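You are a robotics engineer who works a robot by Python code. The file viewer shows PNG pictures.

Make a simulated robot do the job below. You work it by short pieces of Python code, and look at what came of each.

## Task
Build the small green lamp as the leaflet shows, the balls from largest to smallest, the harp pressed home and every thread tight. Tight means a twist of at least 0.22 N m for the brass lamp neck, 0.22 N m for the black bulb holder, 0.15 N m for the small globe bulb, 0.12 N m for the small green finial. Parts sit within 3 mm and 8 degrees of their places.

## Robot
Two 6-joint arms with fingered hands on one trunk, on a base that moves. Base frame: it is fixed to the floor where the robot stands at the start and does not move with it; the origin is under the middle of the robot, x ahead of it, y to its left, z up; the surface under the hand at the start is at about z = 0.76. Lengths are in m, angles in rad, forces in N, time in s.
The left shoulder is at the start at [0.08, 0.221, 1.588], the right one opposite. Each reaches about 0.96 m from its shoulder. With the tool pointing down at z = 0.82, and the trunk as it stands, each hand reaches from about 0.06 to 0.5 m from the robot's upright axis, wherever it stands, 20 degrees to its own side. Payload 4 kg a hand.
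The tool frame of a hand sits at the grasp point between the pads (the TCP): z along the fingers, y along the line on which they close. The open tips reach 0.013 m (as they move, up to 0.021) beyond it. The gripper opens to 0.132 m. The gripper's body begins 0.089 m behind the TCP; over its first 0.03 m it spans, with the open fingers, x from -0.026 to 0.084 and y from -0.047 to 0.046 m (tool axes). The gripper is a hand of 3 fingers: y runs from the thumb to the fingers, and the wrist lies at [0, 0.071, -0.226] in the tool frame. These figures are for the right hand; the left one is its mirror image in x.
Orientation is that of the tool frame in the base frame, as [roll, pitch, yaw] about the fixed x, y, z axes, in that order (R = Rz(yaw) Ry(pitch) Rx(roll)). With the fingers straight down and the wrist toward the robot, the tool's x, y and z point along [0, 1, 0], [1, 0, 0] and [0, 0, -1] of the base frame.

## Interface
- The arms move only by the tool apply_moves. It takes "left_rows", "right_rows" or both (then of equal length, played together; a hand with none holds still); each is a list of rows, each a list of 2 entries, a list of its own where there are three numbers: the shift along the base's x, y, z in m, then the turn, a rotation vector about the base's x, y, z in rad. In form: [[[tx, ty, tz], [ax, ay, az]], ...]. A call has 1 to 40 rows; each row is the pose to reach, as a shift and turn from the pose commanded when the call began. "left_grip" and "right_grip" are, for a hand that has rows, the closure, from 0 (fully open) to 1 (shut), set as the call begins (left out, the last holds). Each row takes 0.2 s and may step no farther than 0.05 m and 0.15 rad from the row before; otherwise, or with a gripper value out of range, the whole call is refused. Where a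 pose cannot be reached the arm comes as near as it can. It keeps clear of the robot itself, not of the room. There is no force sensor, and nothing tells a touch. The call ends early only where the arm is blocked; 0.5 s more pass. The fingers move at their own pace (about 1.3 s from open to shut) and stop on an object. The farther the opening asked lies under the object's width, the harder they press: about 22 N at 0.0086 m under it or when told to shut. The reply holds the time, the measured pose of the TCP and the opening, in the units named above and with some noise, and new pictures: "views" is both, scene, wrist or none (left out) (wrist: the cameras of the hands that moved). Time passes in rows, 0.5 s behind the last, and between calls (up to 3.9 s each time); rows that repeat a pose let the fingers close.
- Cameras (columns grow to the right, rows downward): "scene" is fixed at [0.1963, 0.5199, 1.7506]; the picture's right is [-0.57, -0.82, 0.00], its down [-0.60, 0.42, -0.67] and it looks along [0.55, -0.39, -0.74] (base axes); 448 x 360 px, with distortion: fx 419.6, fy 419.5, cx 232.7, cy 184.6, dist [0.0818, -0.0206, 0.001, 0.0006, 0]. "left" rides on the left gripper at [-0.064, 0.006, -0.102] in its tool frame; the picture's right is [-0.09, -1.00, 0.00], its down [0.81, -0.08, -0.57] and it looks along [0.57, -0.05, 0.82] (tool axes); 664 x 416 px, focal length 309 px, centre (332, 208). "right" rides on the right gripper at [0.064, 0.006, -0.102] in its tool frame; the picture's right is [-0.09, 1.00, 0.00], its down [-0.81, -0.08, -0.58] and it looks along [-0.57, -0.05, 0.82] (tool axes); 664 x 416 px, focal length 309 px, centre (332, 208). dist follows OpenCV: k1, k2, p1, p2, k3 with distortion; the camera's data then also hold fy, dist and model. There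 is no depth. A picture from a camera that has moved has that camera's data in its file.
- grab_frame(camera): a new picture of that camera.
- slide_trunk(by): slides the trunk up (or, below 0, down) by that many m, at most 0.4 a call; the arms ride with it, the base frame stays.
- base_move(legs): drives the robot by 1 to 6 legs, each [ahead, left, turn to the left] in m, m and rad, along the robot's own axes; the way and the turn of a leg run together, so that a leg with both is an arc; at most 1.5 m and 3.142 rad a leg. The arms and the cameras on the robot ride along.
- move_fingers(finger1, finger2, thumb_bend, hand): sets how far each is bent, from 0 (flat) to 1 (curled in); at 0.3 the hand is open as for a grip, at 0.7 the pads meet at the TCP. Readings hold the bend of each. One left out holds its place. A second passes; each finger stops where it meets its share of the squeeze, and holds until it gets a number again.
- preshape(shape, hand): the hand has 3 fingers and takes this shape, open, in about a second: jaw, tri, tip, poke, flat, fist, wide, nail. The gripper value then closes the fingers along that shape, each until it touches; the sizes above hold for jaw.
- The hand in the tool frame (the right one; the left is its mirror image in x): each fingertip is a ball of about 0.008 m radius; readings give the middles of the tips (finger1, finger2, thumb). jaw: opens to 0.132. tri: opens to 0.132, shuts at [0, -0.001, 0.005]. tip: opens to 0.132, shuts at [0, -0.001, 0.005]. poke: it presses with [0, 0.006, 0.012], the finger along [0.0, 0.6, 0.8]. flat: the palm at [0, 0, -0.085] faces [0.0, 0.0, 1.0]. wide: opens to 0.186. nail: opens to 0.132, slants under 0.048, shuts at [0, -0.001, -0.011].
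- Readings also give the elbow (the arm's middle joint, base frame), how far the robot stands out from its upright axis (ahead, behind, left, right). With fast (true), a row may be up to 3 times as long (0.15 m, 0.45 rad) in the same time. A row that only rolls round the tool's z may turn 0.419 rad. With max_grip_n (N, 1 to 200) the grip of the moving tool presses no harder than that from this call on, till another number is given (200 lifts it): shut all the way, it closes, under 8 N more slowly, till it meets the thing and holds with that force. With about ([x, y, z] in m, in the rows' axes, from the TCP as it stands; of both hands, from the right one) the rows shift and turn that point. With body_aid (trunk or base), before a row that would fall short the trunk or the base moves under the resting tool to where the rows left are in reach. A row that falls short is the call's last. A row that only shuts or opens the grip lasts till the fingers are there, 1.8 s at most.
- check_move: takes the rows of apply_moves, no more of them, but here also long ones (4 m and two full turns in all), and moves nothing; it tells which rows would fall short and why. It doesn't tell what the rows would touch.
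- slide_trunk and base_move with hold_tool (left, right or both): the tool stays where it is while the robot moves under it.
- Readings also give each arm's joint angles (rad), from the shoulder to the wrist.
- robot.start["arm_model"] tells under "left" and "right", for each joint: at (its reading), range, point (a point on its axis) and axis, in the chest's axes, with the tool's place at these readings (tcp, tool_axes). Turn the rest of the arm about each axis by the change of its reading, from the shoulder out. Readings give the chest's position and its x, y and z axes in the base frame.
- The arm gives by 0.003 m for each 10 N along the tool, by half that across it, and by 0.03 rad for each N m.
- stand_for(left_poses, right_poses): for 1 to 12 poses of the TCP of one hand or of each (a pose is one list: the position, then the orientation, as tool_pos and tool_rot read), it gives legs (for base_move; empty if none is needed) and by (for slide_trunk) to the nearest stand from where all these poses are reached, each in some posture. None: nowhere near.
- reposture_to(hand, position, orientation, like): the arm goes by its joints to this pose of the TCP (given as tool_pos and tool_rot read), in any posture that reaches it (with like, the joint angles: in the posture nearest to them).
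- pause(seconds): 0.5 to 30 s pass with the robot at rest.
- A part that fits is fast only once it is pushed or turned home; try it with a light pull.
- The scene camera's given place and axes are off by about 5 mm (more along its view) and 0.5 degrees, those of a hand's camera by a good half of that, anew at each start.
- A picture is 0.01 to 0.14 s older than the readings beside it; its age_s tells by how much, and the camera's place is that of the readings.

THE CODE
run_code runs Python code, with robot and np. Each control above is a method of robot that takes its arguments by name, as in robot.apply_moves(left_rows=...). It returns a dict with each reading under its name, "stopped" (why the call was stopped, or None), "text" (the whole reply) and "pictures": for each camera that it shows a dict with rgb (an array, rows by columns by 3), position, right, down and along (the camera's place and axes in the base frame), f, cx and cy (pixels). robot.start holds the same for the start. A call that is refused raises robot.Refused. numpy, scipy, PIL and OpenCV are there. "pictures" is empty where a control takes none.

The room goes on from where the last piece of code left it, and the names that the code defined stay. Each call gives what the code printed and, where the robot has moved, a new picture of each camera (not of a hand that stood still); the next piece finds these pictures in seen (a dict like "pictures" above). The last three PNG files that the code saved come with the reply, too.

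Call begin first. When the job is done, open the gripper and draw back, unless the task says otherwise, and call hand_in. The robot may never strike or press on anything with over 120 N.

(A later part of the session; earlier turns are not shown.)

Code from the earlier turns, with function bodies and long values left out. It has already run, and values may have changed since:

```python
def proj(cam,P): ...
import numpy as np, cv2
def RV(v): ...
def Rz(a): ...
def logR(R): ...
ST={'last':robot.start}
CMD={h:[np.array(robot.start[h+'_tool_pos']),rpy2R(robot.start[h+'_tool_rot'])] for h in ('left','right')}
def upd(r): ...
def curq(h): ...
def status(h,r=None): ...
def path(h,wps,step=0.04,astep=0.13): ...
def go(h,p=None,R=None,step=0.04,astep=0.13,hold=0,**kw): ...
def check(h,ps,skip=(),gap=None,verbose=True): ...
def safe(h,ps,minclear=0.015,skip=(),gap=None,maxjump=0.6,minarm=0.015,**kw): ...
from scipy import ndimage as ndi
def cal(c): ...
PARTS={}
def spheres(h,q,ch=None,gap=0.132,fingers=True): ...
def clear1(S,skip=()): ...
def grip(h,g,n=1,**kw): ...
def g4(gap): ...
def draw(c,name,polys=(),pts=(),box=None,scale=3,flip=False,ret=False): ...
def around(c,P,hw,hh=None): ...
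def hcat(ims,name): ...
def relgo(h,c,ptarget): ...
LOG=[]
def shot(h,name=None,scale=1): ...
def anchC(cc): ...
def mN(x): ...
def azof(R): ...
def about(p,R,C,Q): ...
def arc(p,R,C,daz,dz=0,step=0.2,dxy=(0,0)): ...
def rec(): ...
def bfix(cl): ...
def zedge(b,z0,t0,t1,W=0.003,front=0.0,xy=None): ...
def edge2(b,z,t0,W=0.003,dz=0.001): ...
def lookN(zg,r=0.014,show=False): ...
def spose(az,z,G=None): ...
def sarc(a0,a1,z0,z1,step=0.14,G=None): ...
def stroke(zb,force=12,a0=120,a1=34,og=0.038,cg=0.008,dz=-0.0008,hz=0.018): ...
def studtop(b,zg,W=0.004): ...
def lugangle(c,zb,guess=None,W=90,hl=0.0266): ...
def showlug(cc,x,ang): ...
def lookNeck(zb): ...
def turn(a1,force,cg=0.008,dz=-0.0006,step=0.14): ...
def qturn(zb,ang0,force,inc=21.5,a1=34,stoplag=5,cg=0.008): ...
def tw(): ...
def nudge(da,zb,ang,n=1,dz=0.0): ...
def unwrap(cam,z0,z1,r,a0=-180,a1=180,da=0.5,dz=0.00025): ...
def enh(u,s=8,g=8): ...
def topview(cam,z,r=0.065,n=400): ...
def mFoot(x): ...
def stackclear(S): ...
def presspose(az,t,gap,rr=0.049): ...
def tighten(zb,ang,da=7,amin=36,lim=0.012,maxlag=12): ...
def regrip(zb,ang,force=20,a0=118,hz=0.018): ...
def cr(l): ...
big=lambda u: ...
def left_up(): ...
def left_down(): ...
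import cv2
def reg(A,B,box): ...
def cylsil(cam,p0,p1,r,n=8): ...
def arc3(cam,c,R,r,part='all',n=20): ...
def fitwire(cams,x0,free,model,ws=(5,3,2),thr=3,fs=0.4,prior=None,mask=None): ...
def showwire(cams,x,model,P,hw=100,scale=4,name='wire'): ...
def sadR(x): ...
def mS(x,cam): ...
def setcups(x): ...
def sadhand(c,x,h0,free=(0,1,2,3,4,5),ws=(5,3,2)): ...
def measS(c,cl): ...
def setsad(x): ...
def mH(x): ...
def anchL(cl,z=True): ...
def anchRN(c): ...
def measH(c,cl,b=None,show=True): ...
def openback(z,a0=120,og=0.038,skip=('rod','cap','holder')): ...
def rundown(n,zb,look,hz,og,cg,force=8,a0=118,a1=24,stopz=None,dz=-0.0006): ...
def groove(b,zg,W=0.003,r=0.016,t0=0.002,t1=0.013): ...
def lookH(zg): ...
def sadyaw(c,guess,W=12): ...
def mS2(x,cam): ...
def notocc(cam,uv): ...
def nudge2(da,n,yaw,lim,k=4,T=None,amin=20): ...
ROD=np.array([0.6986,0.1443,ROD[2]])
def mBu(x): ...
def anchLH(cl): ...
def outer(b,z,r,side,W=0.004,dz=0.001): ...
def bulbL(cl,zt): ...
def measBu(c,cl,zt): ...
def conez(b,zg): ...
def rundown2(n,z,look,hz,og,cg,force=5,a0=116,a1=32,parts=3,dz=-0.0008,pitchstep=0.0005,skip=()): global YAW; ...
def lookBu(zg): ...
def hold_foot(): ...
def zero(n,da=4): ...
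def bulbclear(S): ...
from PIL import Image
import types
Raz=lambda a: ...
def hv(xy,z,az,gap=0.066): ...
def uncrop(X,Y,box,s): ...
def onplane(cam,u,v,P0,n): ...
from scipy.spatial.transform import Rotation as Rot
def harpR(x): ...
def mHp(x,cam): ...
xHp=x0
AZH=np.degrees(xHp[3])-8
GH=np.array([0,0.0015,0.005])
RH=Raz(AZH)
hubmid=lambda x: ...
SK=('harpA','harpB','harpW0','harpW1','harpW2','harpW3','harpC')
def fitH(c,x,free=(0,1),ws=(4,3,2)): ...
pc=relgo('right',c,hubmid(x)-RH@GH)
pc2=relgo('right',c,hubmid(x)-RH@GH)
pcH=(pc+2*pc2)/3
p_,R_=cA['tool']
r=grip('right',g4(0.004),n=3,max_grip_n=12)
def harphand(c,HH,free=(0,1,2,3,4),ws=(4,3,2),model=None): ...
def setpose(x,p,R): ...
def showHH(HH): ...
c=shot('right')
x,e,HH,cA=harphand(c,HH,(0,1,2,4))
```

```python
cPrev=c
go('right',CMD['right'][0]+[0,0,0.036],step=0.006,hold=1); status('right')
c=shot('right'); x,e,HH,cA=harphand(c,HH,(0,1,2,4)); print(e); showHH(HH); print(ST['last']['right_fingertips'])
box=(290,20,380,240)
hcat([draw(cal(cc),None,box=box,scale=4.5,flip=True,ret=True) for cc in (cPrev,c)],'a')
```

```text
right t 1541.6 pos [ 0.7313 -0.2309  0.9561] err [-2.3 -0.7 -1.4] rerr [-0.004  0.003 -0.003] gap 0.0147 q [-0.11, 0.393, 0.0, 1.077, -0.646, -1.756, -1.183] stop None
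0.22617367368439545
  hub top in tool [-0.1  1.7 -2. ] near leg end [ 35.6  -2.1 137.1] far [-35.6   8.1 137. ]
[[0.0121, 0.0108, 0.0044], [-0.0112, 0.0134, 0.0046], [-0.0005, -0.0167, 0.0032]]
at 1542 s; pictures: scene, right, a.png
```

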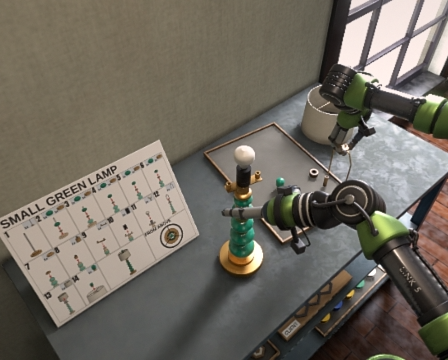

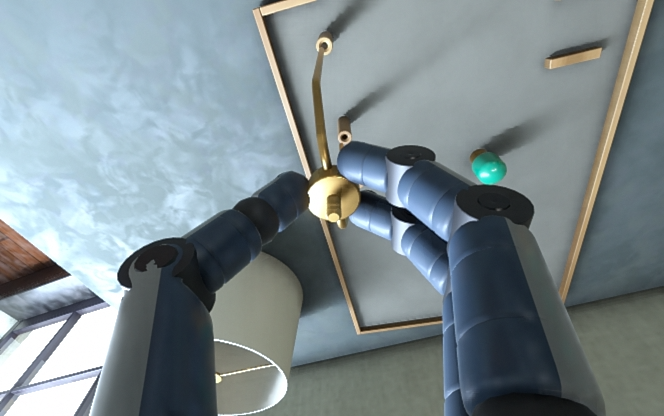

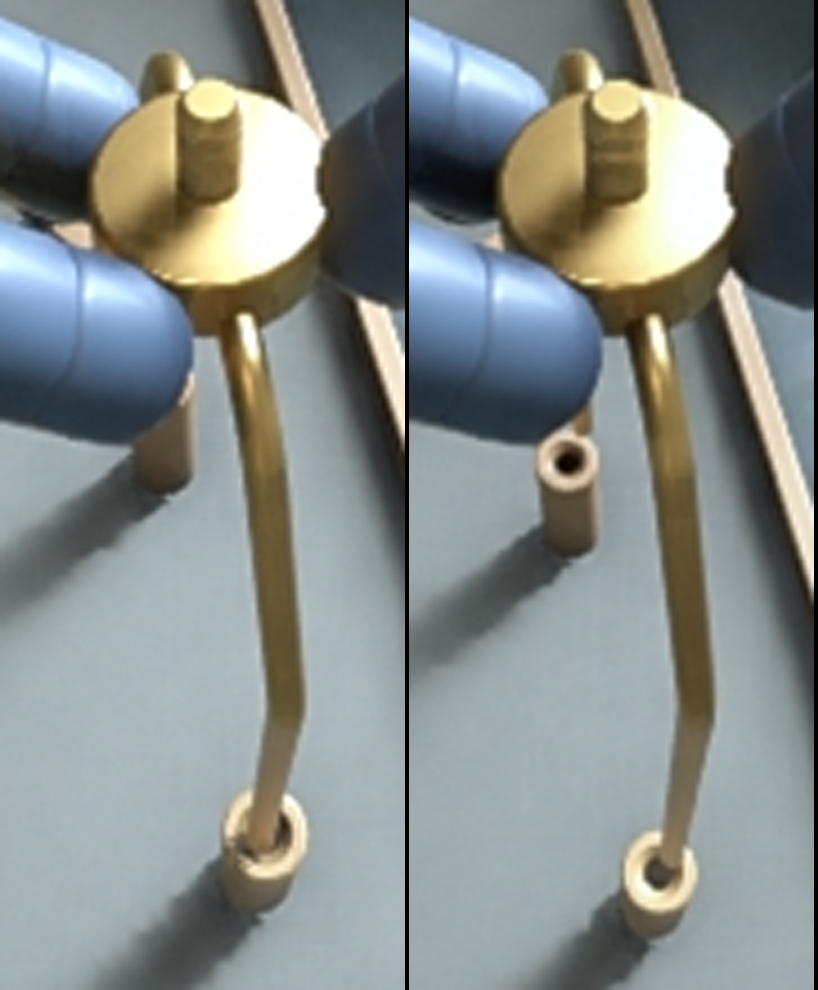

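```python
for k in SK: PARTS.pop(k,None)
PARTS['skA']=[0.769,-0.2295,0.006,0.808]; PARTS['skB']=[0.6969,-0.2274,0.006,0.808]
def harpS(p,R):
    c=p+R@HH[0]; Q=R@HH[1]; S=[(c+Q@[0,0,-0.005],0.012,'hub')]
    for sg in (1,-1):
        for s,z in [(0.022,-0.012),(0.029,-0.026)]+[(0.036,z) for z in np.arange(-0.04,-0.1391,-0.009)]: S.append((c+Q@[sg*s,0,z],0.002,'leg'))
    return S
def harpclear(ps,skip=()):
    L=spheres('left',curq('left')); o=[]; o2=[]
    for p,R in ps:
        S=harpS(p,R); o.append(clear1(S,skip=skip)); o2.append(min(np.linalg.norm(a[0]-b[0])-a[1]-b[1] for a in S for b in L))
    i=int(np.argmin([a[0] for a in o])); print('harp clear',o[i],i,'to left %.3f'%min(o2)); return min(o[i][0],min(o2))
YAW=82.2; u=np.array([np.cos(np.radians(YAW-90)),np.sin(np.radians(YAW-90)),0]); R74=Raz(YAW-8); O=np.array([ROD[0],ROD[1],0])
p0=CMD['right'][0]
ps=path('right',[(p0+[0,0,0.02],None,0.01),((0.735,-0.20,1.04),Raz(20),0.02),((0.745,-0.10,1.16),Raz(55),0.025),((0.75,0.0,1.24),R74,0.025),(O+u*0.05+[0,0,1.24],R74,0.02)],astep=0.09)
check('right',ps,gap=0.015); print(len(ps))
if harpclear(ps[1:])>0.012: safe('right',ps,gap=0.015,minclear=0.01); go('right',hold=1); status('right')
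c=shot('right'); x,e,HH,cA=harphand(c,HH,(0,1,2,4)); print(e); showHH(HH); cl=shot('left')
```

```text
chk right n=28 ikerr 0.0000 margin 0.21 jump 0.08 clear 0.051 ('f1nailtip', 'bulbOn', 27) arms 0.090 ('fore', 'other-fore', 27) qend [-0.65  0.81  1.19 -0.6  -1.61 -2.22]
28
harp clear (0.027907705129048256, 'leg', 'bulbOn') 25 to left 0.116
chk right n=28 ikerr 0.0000 margin 0.21 jump 0.08 clear 0.051 ('f1nailtip', 'bulbOn', 27) arms 0.090 ('fore', 'other-fore', 27) qend [-0.65  0.81  1.19 -0.6  -1.61 -2.22]
right t 1549.0 pos [0.7448 0.1371 1.2383] err [-3.3 -0.4 -1.7] rerr [ 0.001 -0.002 -0.001] gap 0.0129 q [-0.66, 0.792, 0.0, 1.232, -0.604, -1.63, -2.227] stop None
0.47872566869579986
  hub top in tool [-1.1  1.4  0.2] near leg end [ 34.7  -1.5 139.2] far [-36.6   8.7 139.1]
at 1549 s; pictures: scene, right
```

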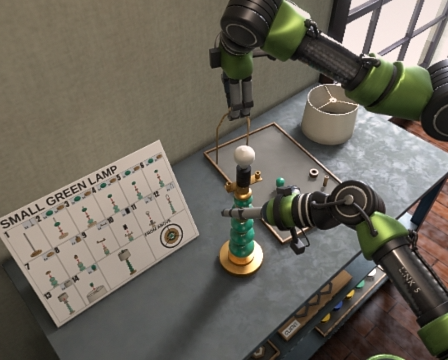

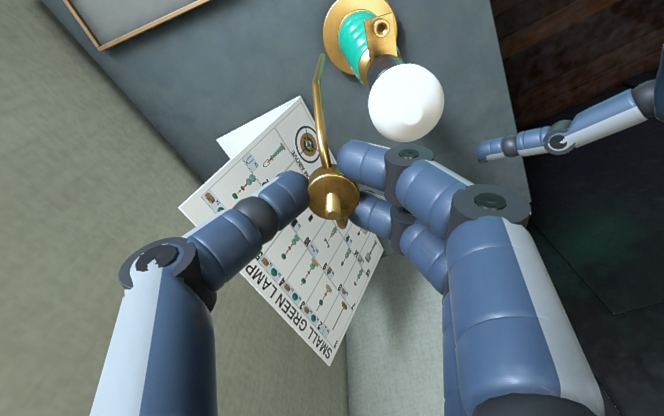

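```python
print(ST['last']['right_fingertips'])
box=(290,20,380,240)
b=cal(cl)
hcat([draw(cal(cc),None,box=box,scale=4.5,flip=True,ret=True) for cc in (LOG[-3],c)]+[draw(b,None,box=(242,166,422,416),scale=3.96,flip=True,ret=True)],'a')
```

```text
[[0.0125, 0.0112, 0.0049], [-0.0112, 0.0134, 0.0046], [0.0002, -0.0164, 0.0038]]
at 1549 s; pictures: a.png
```

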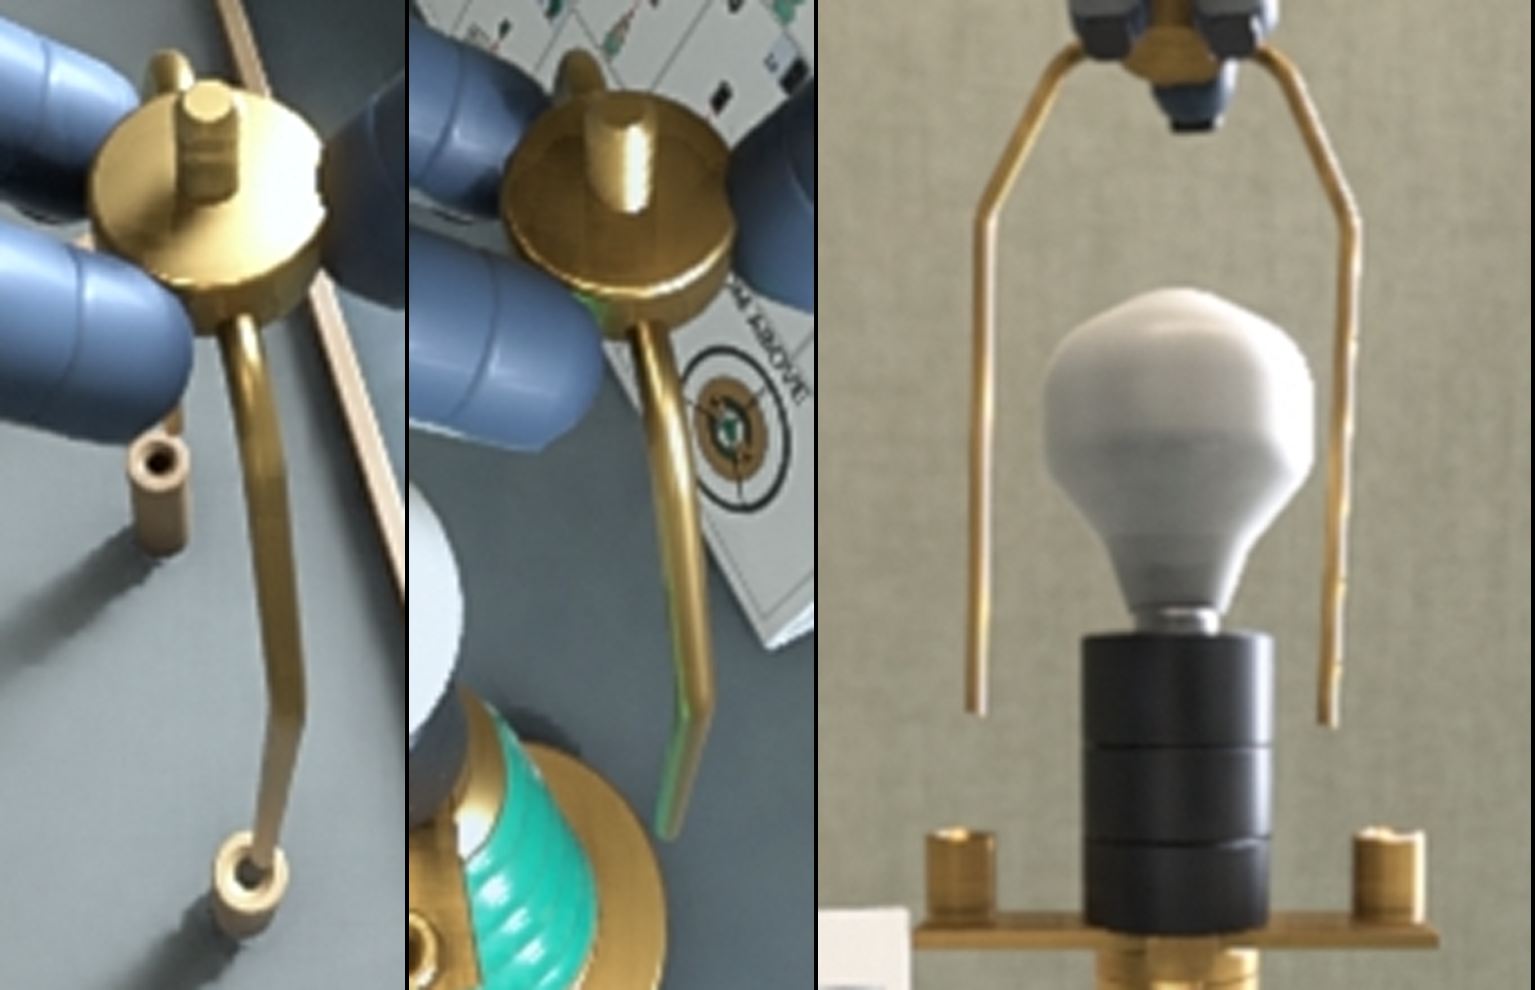

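```python
from scipy.optimize import least_squares
b=anchLH(cl); a=cal(c)
bL=(242,166,422,416)
obs=[(b,(1,'end'),uncrop(976-818,713,bL,3.96)),(b,(-1,'end'),uncrop(1328-818,725,bL,3.96)),(b,(1,'elb'),uncrop(986-818,213,bL,3.96)),(b,(-1,'elb'),uncrop(1351-818,220,bL,3.96)),
 (a,(-1,'end'),uncrop(668-409,830,box,4.5)),(a,(-1,'elb'),uncrop(697-409,700,box,4.5)),(a,(0,'hub'),uncrop(619-409,190,box,4.5)),(a,(0,'stud'),uncrop(621-409,107,box,4.5))]
def feat(x,k,L=0.139): return x[:3]+harpR(x)@{'end':[k[0]*0.036,0,-L],'elb':[k[0]*0.036,0,-0.0394],'hub':[0,0,0],'stud':[0,0,0.012]}[k[1]]
def rs(v):
    x=xHp.copy(); x[:6]=v[:6]; return np.concatenate([proj(cc,feat(x,k,v[6]))-uv for cc,k,uv in obs])
p_,R_=a['tool']; x=setpose(xHp,p_+R_@HH[0],R_@HH[1]); s=least_squares(rs,np.r_[x[:6],0.139]); print(s.x,np.degrees(s.x[3:6]),np.round(s.fun,1))
x[:6]=s.x[:6]; LEG=s.x[6]; x[17]=-LEG+0.002
def mHp2(x,cam):
    out=mHp(x,cam)
    if cam['hand']=='left':
        c_=x[:3]; R=harpR(x); out=[l for l in out if len(l) in (14,22) and np.linalg.norm(l[0]-c_)>0.02]
        for sg in (1,-1): out.append(np.linspace(c_+R@[sg*0.036-0.0008,0,x[17]-0.002],c_+R@[sg*0.036+0.0008,0,x[17]-0.002],4))
    return out
x,e=fitwire([a,b],x,[0,1,2,3,4,5,17],mHp2,ws=(2,2)); print(np.round(x,4),np.degrees(x[3:6]),e); LEG=-x[17]+0.002; xHp[17]=x[17]
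HH=(R_.T@(x[:3]-p_),R_.T@harpR(x)); showHH(HH)
showwire([a,b],x,mHp2,x[:3]-[0,0,0.07],hw=170,scale=2.9,name='a')
```

```text
left anchor 9.999999999998205e-05 -0.00040000000000040004
[ 0.7442  0.1376  1.2407  1.4267 -0.0001 -0.04    0.1374] [81.7431 -0.0077 -2.2916] [-0.5  0.2 -0.7 -0.4 -1.2  0.1 -1.5 -1.4  0.6  1.2 -0.2  0.1  0.1  1.3  0.4 -0. ]
[ 0.7441  0.1381  1.2397  1.4289 -0.0068 -0.0372  0.0109  0.0094  0.0024  0.0121  0.0018 -0.0077  0.0224 -0.012   0.0361 -0.0394  0.0361 -0.1346] [81.8712 -0.3894 -2.1335] 0.4865813484795837
  hub top in tool [-0.3  1.6 -0.9] near leg end [ 30.2  -3.3 139.3] far [-41.1   6.4 136.7]
at 1549 s; pictures: a.png
```

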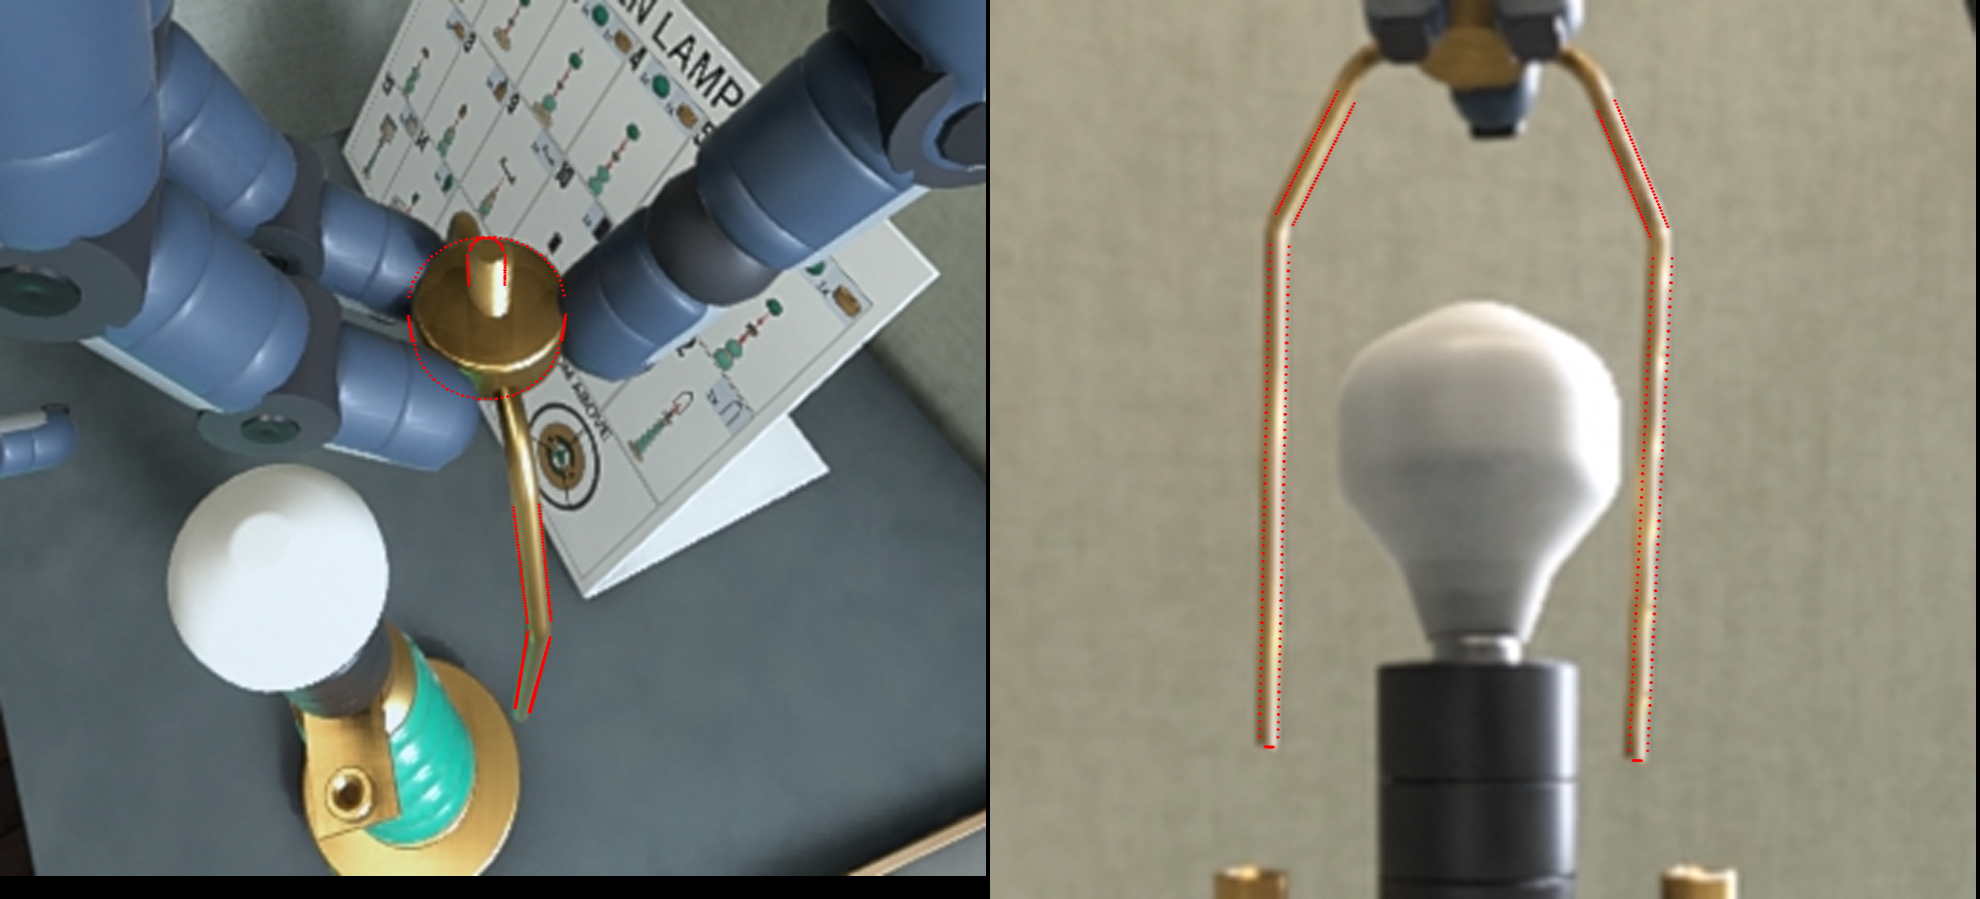

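```python
CUPZ=1.0835
def harp2tool(pH,RHp,HH): R=RHp@HH[1].T; return pH-R@HH[0],R
LAG=CMD['right'][0]-a['tool'][0]; print(LAG, logR(CMD['right'][1]@a['tool'][1].T))
pT,RT=harp2tool(O+[0,0,CUPZ+0.010+LEG],Rz(np.radians(YAW)),HH)
ps=path('right',[(pT+LAG+u*0.03+[0,0,0.005],RT,0.012),(pT+LAG,RT,0.01)],astep=0.05)
print(harpclear([(p-LAG,R) for p,R in ps]))
safe('right',ps,gap=0.015,minclear=0.01); go('right',hold=1); status('right')
c=shot('right'); cl=shot('left'); print(ST['last']['right_fingertips'])
xs,es,a=sadyaw(c,YAW,W=0); print('saddle',xs[:3],np.degrees(xs[3]),es)
b=anchLH(cl)
p_,R_=a['tool']; x=setpose(xHp,p_+R_@HH[0],R_@HH[1])
showwire([a,b],x,lambda x,cam:mHp2(x,cam)+mS2(xs,cam),x[:3]-[0,0,0.09],hw=170,scale=2.9,name='a')
```

```text
[0.0026 0.0001 0.0012] [-0.0002  0.0019  0.002 ]
harp clear (0.005568348057757079, 'leg', 'cupL') 5 to left 0.074
0.005568348057757079
chk right n=6 ikerr 0.0000 margin 0.31 jump 0.03 clear 0.040 ('f2nailtip', 'bulbOn', 5) arms 0.067 ('fore', 'other-fore', 5) qend [-0.72  0.74  1.29 -0.64 -1.69 -2.22]
right t 1551.2 pos [0.7011 0.1434 1.2296] err [-1.5 -0.3 -0.8] rerr [-0.005 -0.004 -0.007] gap 0.0137 q [-0.726, 0.733, 0.0, 1.316, -0.651, -1.707, -2.22] stop None
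[[0.0125, 0.0112, 0.0049], [-0.0112, 0.0134, 0.0046], [0.0002, -0.0164, 0.0038]]
saddle [0.699  0.1432 1.066 ] 82.5640142908969 0.39296170388894586
  left anchor 9.999999999998205e-05 -0.00040000000000040004
at 1551 s; pictures: scene, right, a.png
```

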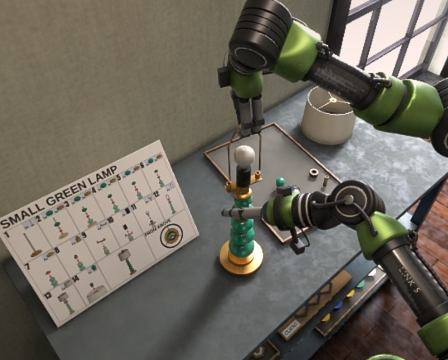

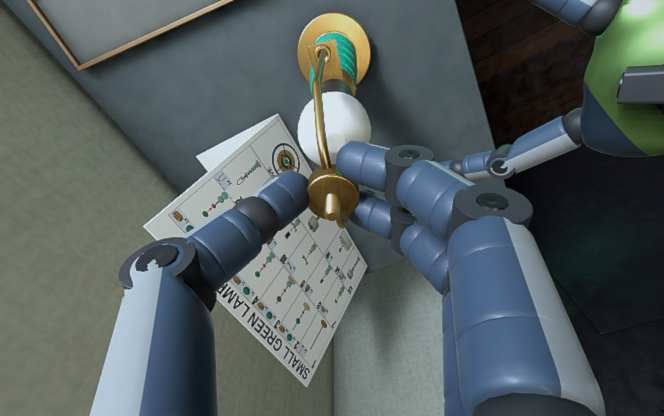

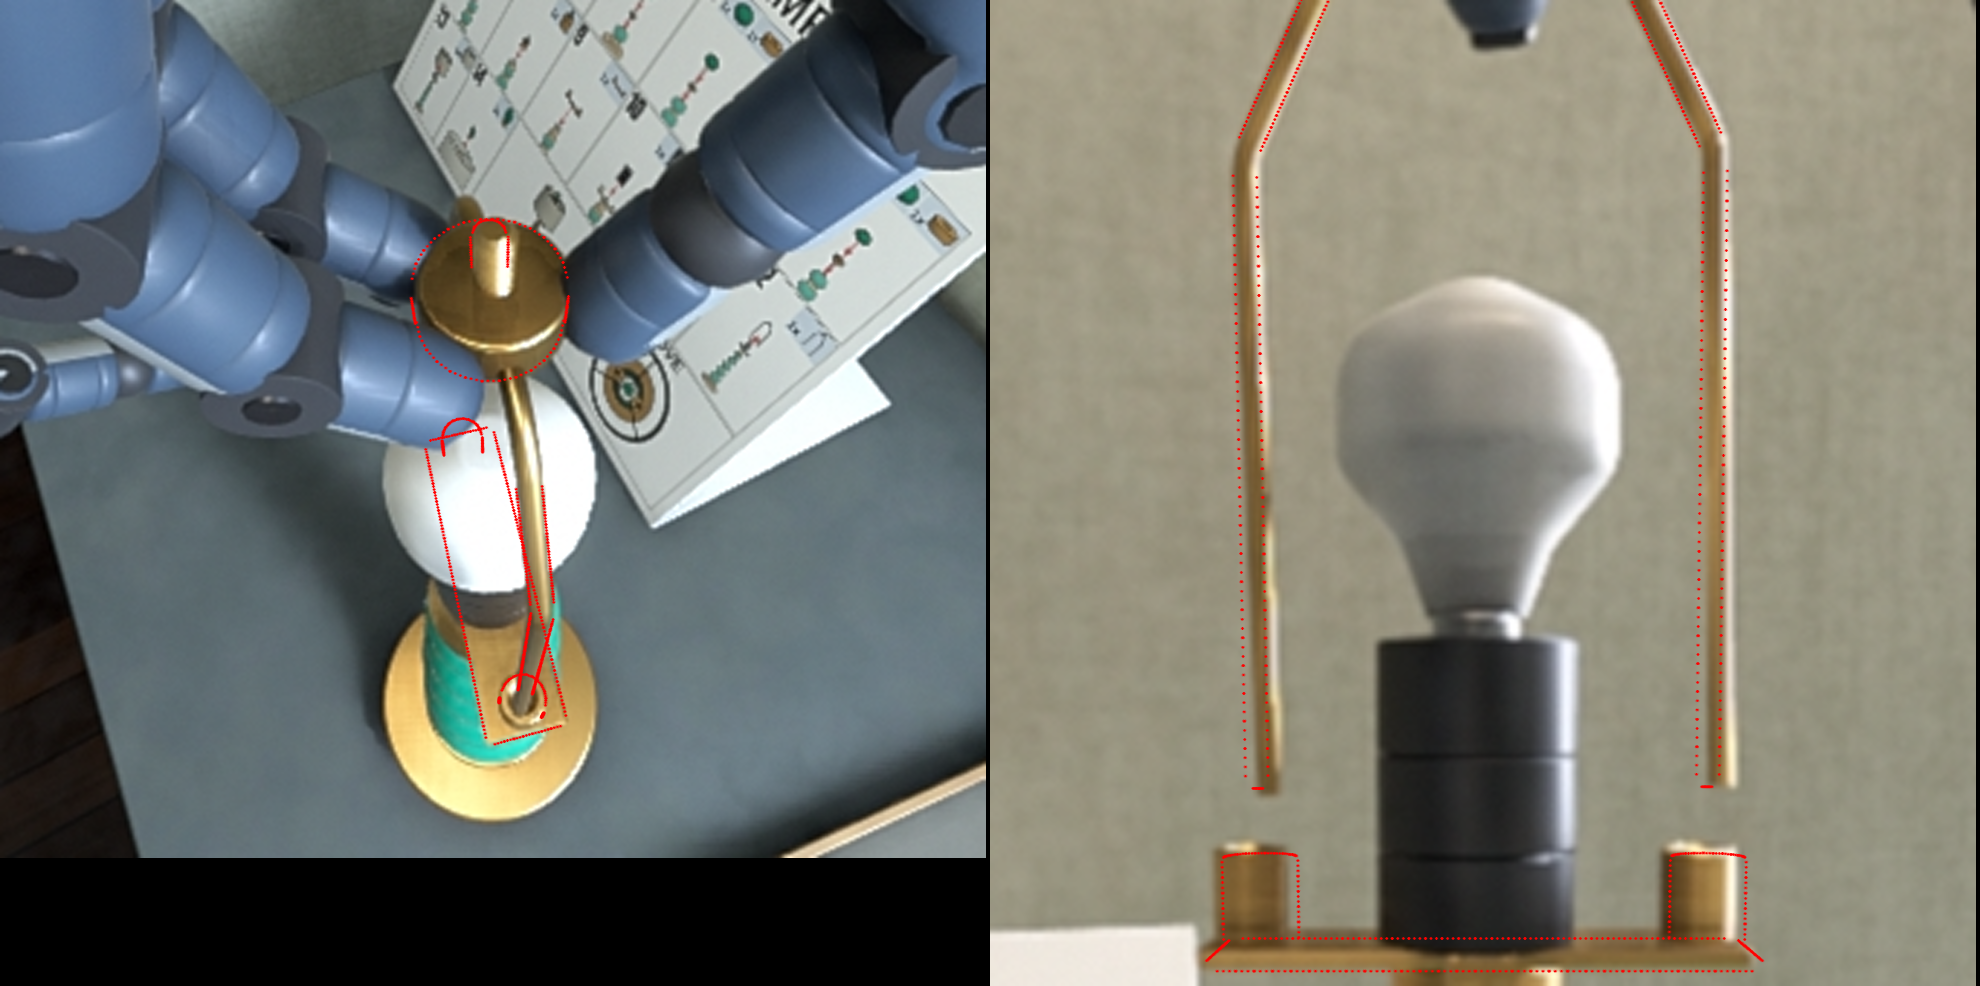

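```python
def samp(cam,P):
    uv=proj(cam,P.reshape(-1,3)); im=cam['rgb'].astype(np.float32)
    return np.stack([ndi.map_coordinates(im[...,k],[uv[:,1],uv[:,0]],order=3,mode='nearest') for k in range(3)],-1).reshape(P.shape)
def rectL(b,yaw,z0,z1,s0=-0.05,s1=0.05,d=0.0001):
    e=np.array([np.cos(np.radians(yaw)),np.sin(np.radians(yaw)),0]); S=np.arange(s0,s1,d); Z=np.arange(z1,z0,-d)
    return samp(b,O+S[None,:,None]*e+Z[:,None,None]*np.array([0,0,1.])),S,Z
def pairmid(prof,S,s0,w,W=0.006):
    g=np.linalg.norm(ndi.gaussian_filter1d(prof,3,axis=0,order=1),axis=1); best=None
    for k in range(int(w/0.0001)-4,int(w/0.0001)+7):
        mid=(S[:-k]+S[k:])/2; sc=np.sqrt(g[:-k]*g[k:])*(np.abs(mid-s0)<W); i=sc.argmax()
        if best is None or sc[i]>best[0]: best=(sc[i],mid[i],k*0.0001)
    return best[1],best[2]
def blobmid(prof,S,s0,W=0.006):
    m=np.abs(S-s0)<W+0.003; p=prof[m]; bg=np.median(np.r_[p[:12],p[-12:]],0); d=np.linalg.norm(p-bg,axis=1)
    on=np.where(d>0.35*np.percentile(d,90))[0]; lab,n=ndi.label(ndi.binary_closing(d>0.4*np.percentile(d,90),np.ones(9))); i=1+np.argmax(ndi.sum(d,lab,range(1,n+1))); on=np.where(lab==i)[0]
    return (S[m][on[0]]+S[m][on[-1]])/2,S[m][on[-1]]-S[m][on[0]]
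def legsL(b,zend):
    im,S,Z=rectL(b,YAW,1.06,1.21); row=lambda z,h=0.002:im[np.abs(Z-z)<h].mean(0); out={}
    for sg in (-1,1):
        cup,w=blobmid(row(1.077,0.003),S,sg*0.036,W=0.007)
        zs=np.array([0.006,0.02,0.04,0.06,0.085])+max(zend,1.083); L=np.array([blobmid(row(z),S,sg*0.036) for z in zs]); k,l0=np.polyfit(zs-zend,L[:,0],1)
        col=im[:,np.abs(S-l0)<0.001].mean(1); g=np.linalg.norm(ndi.gaussian_filter1d(col,4,axis=0,order=1),axis=1)
        ze=Z[(g*(np.abs(Z-zend)<0.004)*(Z>1.0865)).argmax()]
        print('  side %+d cup %.1f (w%.1f) leg end %.1f (w%.1f) off %.1f slope %.4f zend %.4f'%(sg,cup*1e3,w*1e3,l0*1e3,L[:,1].mean()*1e3,(l0-cup)*1e3,k,ze)); out[sg]=(l0-cup,k,ze,l0,cup)
    return out,im
o,im=legsL(b,1.0935)
cupN=O+Rz(np.radians(YAW))@[-0.036,0,CUPZ]
A1=draw(a,None,box=around(a,cupN,25,40),scale=11,flip=True,ret=True)
hcat([A1,Image.fromarray(np.clip(im[::1,::-1],0,255).astype(np.uint8)).resize((587,880))],'a')
```

```text
side -1 cup -33.3 (w8.2) leg end -39.1 (w4.5) off -5.8 slope 0.0271 zend 1.0947
  side +1 cup 36.5 (w11.8) leg end 33.5 (w4.1) off -3.0 slope 0.0185 zend 1.0931
Traceback (most recent call last):
  File "code268", line 29, in <module>
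    hcat([A1,Image.fromarray(np.clip(im[::1,::-1],0,255).astype(np.uint8)).resize((587,880))],'a')
    ~~~~^^^^^^^^^^^^^^^^^^^^^^^^^^^^^^^^^^^^^^^^^^^^^^^^^^^^^^^^^^^^^^^^^^^^^^^^^^^^^^^^^^^^^^^^^^
AttributeError: 'Image' object has no attribute 'shape'. Did you mean: 'save'?
at 1551 s; pictures: none, as the robot has not moved
```

```python
def pairmid(prof,S,s0,w,W=0.006,dw=3):
    g=np.linalg.norm(ndi.gaussian_filter1d(prof,3,axis=0,order=1),axis=1); g=np.minimum(g,np.percentile(g[np.abs(S-s0)<W+w],85))+0.05*g; best=None; k0=int(round(w/0.0001))
    for k in range(k0-dw,k0+dw+1):
        mid=(S[:-k]+S[k:])/2; sc=np.sqrt(g[:-k]*g[k:])*(np.abs(mid-s0)<W); i=sc.argmax()
        if best is None or sc[i]>best[0]: best=(sc[i],mid[i],k*0.0001)
    return best[1],best[2]
def yb(prof): return (prof[:,0]-prof[:,2])/(prof.sum(1)+1)
def legsL(b,zend,show=True):
    im,S,Z=rectL(b,YAW,1.06,1.21); row=lambda z,h=0.002:im[np.abs(Z-z)<h].mean(0); out={}; vis=np.clip(im,0,255).astype(np.uint8).copy()
    mark=lambda s,z,col:cv2.circle(vis,(int((s-S[0])/1e-4),int((Z[0]-z)/1e-4)),4,col,-1)
    for sg in (-1,1):
        cup,w=pairmid(row(1.077,0.003),S,sg*0.036,0.012,W=0.002); mark(cup-w/2,1.077,(255,0,0)); mark(cup+w/2,1.077,(255,0,0))
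        zs=np.array([0.005,0.015,0.025,0.04,0.055,0.07])+max(zend,1.083); L=np.array([blobmid(row(z),S,sg*0.036) for z in zs]); k,l0=np.polyfit(zs-zend,L[:,0],1)
        for z,(s_,w_) in zip(zs,L): mark(s_-w_/2,z,(0,0,255)); mark(s_+w_/2,z,(0,0,255))
        col=im[:,np.abs(S-l0)<0.001].mean(1); g=np.linalg.norm(ndi.gaussian_filter1d(col,4,axis=0,order=1),axis=1)
        ze=Z[(g*(np.abs(Z-zend)<0.004)*(Z>1.0865)).argmax()]; mark(l0,ze,(255,0,0))
        print('  side %+d cup %.1f (w%.1f) leg end %.1f (w%.1f) off %.1f slope %.4f zend %.4f'%(sg,cup*1e3,w*1e3,l0*1e3,L[:,1].mean()*1e3,(l0-cup)*1e3,k,ze)); out[sg]=(l0-cup,k,ze,l0,cup)
    return out,cv2.resize(vis[600:,::-1],None,fx=0.97,fy=0.97)
o,im=legsL(b,1.0935); hcat([A1,im],'a')
```

```text
side -1 cup -35.4 (w12.1) leg end -38.9 (w4.6) off -3.5 slope 0.0240 zend 1.0946
  side +1 cup 36.4 (w12.0) leg end 33.4 (w4.0) off -3.0 slope 0.0207 zend 1.0931
at 1551 s; pictures: a.png
```

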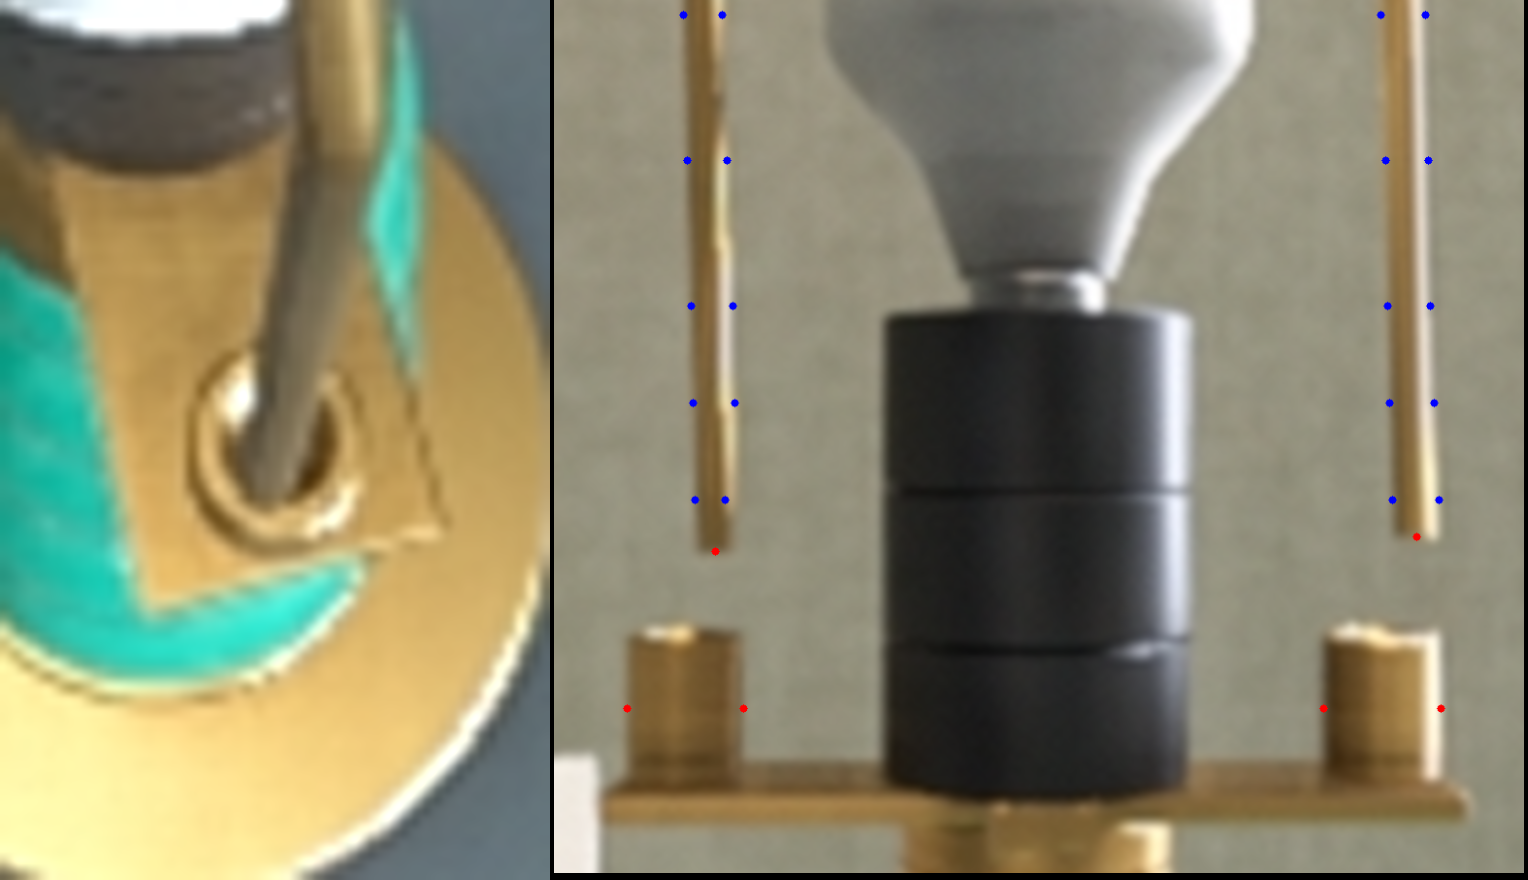

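```python
eS=np.array([np.cos(np.radians(YAW)),np.sin(np.radians(YAW)),0])
def adjust(ds,du,dz,slope=0,dyaw=0,zend=1.0935,step=0.003):
    "shift of the leg ends; remove slope about the leg ends"
    p,R=CMD['right']; C=O+[0,0,zend]; Q=Rz(np.radians(dyaw))@RV(np.cross(eS,[0,0,1])*slope)
    p2,R2=about(p,R,C,Q); p2=p2+eS*ds+u*du+[0,0,dz]; print('  tcp shift',np.round((p2-p)*1000,1)); go('right',p2,R2,step=step,astep=0.012,hold=1)
print(RV(np.cross(eS,[0,0,1])*0.022)@(np.array([0,0,1.])+0.022*eS))
adjust(0.0033,0.0013,-0.006,0.022,0.4); status('right')
def lookHp(zend):
    global a,b,c,cl
    c=shot('right'); cl=shot('left'); a=cal(c); b=anchLH(cl); o,im=legsL(b,zend); print(ST['last']['right_fingertips'])
    hcat([draw(a,None,box=around(a,cupN,25,40),scale=11,flip=True,ret=True),im],'a'); return o
o=lookHp(1.088)
```

```text
[-0.     -0.      1.0002]
  tcp shift [ 1.4  0.1 -6. ]
right t 1552.5 pos [0.701  0.144  1.2232] err [-2.9  0.2 -1.2] rerr [-0.005 -0.001 -0.003] gap 0.0137 q [-0.719, 0.717, 0.0, 1.326, -0.632, -1.684, -2.215] stop None
Traceback (most recent call last):
  File "code234", line 2, in anchLH
    b=cal(cl); b=anchor(b,1.046,1.056,r=0.014,lim=0.003,verbose=False)
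                 ~~~~~~^^^^^^^^^^^^^^^^^^^^^^^^^^^^^^^^^^^^^^^^^^^^^^^
  File "code100", line 4, in anchor
    ts,pf=rodprofile(d,z0,z1,xy,W=r+0.006)
          ~~~~~~~~~~^^^^^^^^^^^^^^^^^^^^^^
  File "code48", line 12, in rodprofile
    im=c['rgb'].astype(float); return ts,np.stack([np.median(samp(im[...,k],uv).reshape(len(ts),-1),axis=1) for k in range(3)],1)
                                                             ~~~~^^^^^^^^^^^^^^
  File "code268", line 2, in samp
    uv=proj(cam,P.reshape(-1,3)); im=cam['rgb'].astype(np.float32)
                ~~~~~~~~~^^^^^^
ValueError: cannot reshape array of size 20050 into shape (3)
at 1552 s; pictures: scene, right
```

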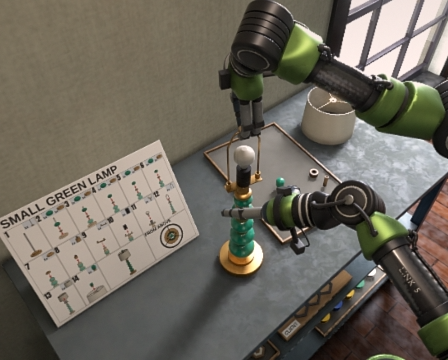

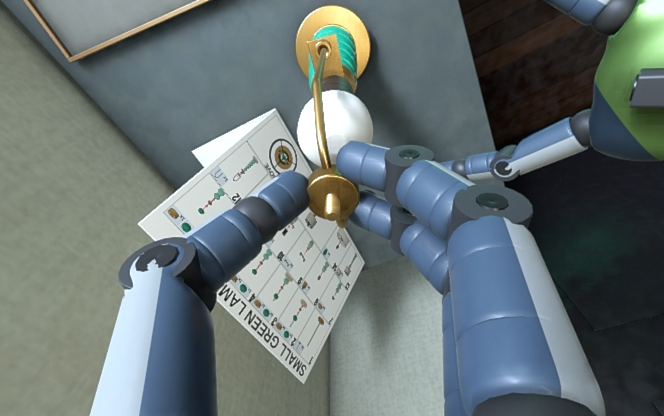

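```python
samp3=samp
def samp(im,uv):
    uv=np.asarray(uv)
    if im.ndim==3: return np.stack([samp(im[...,k],uv) for k in range(im.shape[2])],-1)
    return ndi.map_coordinates(im,[uv[...,1],uv[...,0]],order=1,mode='nearest')
def rectL(b,yaw,z0,z1,s0=-0.05,s1=0.05,d=0.0001):
    e=np.array([np.cos(np.radians(yaw)),np.sin(np.radians(yaw)),0]); S=np.arange(s0,s1,d); Z=np.arange(z1,z0,-d)
    return samp3(b,O+S[None,:,None]*e+Z[:,None,None]*np.array([0,0,1.])),S,Z
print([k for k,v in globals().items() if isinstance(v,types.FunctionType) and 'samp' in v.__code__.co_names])
b=anchLH(cl); o,im=legsL(b,1.088); hcat([draw(a,None,box=around(a,cupN,25,40),scale=11,flip=True,ret=True),im],'a')
```

```text
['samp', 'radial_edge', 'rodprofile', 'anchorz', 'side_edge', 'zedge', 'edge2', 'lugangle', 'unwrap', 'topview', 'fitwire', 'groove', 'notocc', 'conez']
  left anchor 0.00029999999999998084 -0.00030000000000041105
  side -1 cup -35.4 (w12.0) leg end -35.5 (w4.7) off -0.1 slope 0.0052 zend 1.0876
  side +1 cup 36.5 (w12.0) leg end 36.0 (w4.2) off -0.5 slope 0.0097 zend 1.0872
at 1552 s; pictures: a.png
```

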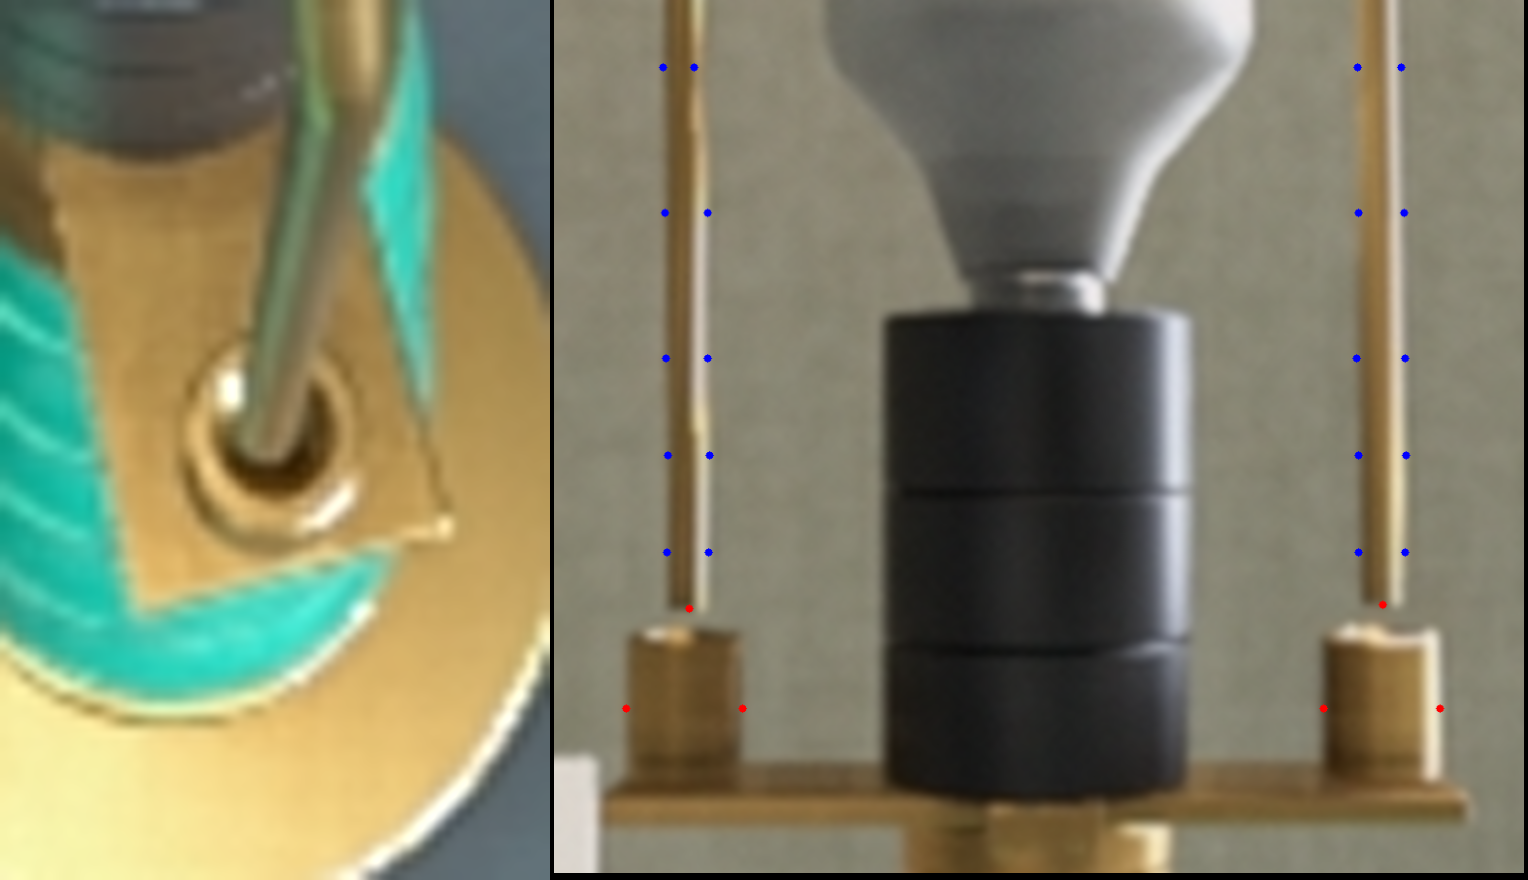

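```python
adjust(0.0003,0.0004,-0.008,0.006,0,zend=1.0875,step=0.002); status('right')
def elbowz(b):
    im,S,Z=rectL(b,YAW,1.16,1.215); out=[]
    for sg in (-1,1):
        zs=np.arange(1.162,1.213,0.001); m=[]; s0=sg*0.036
        for z in zs:
            s0,w=blobmid(im[np.abs(Z-z)<0.0005].mean(0),S,s0,W=0.003); m.append(s0)
            if abs(s0)<0.026: break
        m=np.abs(m); zs=zs[:len(m)]; k=(m<0.034)&(m>0.027)&(zs>1.165); pf=np.polyfit(m[k],zs[k],1); out.append((np.polyval(pf,0.0305),m[:3].mean()))
    # the slanted wire passes s=0.0305 at 0.0282 under the hub top
    z=np.mean([o[0] for o in out])+0.0282; print('  hub top z %.4f'%z,np.round(out,4)); return z
o=lookHp(1.080); elbowz(b)
```

```text
tcp shift [ 0.3 -0.6 -8. ]
right t 1553.7 pos [0.7025 0.1429 1.2155] err [-1.8 -0.3 -0.9] rerr [-0.005 -0.004 -0.002] gap 0.0137 q [-0.719, 0.703, 0.0, 1.326, -0.628, -1.667, -2.204] stop None
  left anchor 0.00019999999999998144 -0.00030000000000041105
  side -1 cup -35.4 (w12.2) leg end -35.3 (w4.6) off 0.1 slope 0.0008 zend 1.2100
  side +1 cup 36.5 (w12.1) leg end 36.2 (w4.3) off -0.2 slope 0.0033 zend 1.2100
[[0.0125, 0.0112, 0.0049], [-0.0112, 0.0134, 0.0046], [0.0002, -0.0164, 0.0038]]
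  hub top z 1.2157 [[1.1862 0.0352]
 [1.1888 0.0363]]
at 1554 s; pictures: scene, right, a.png
```

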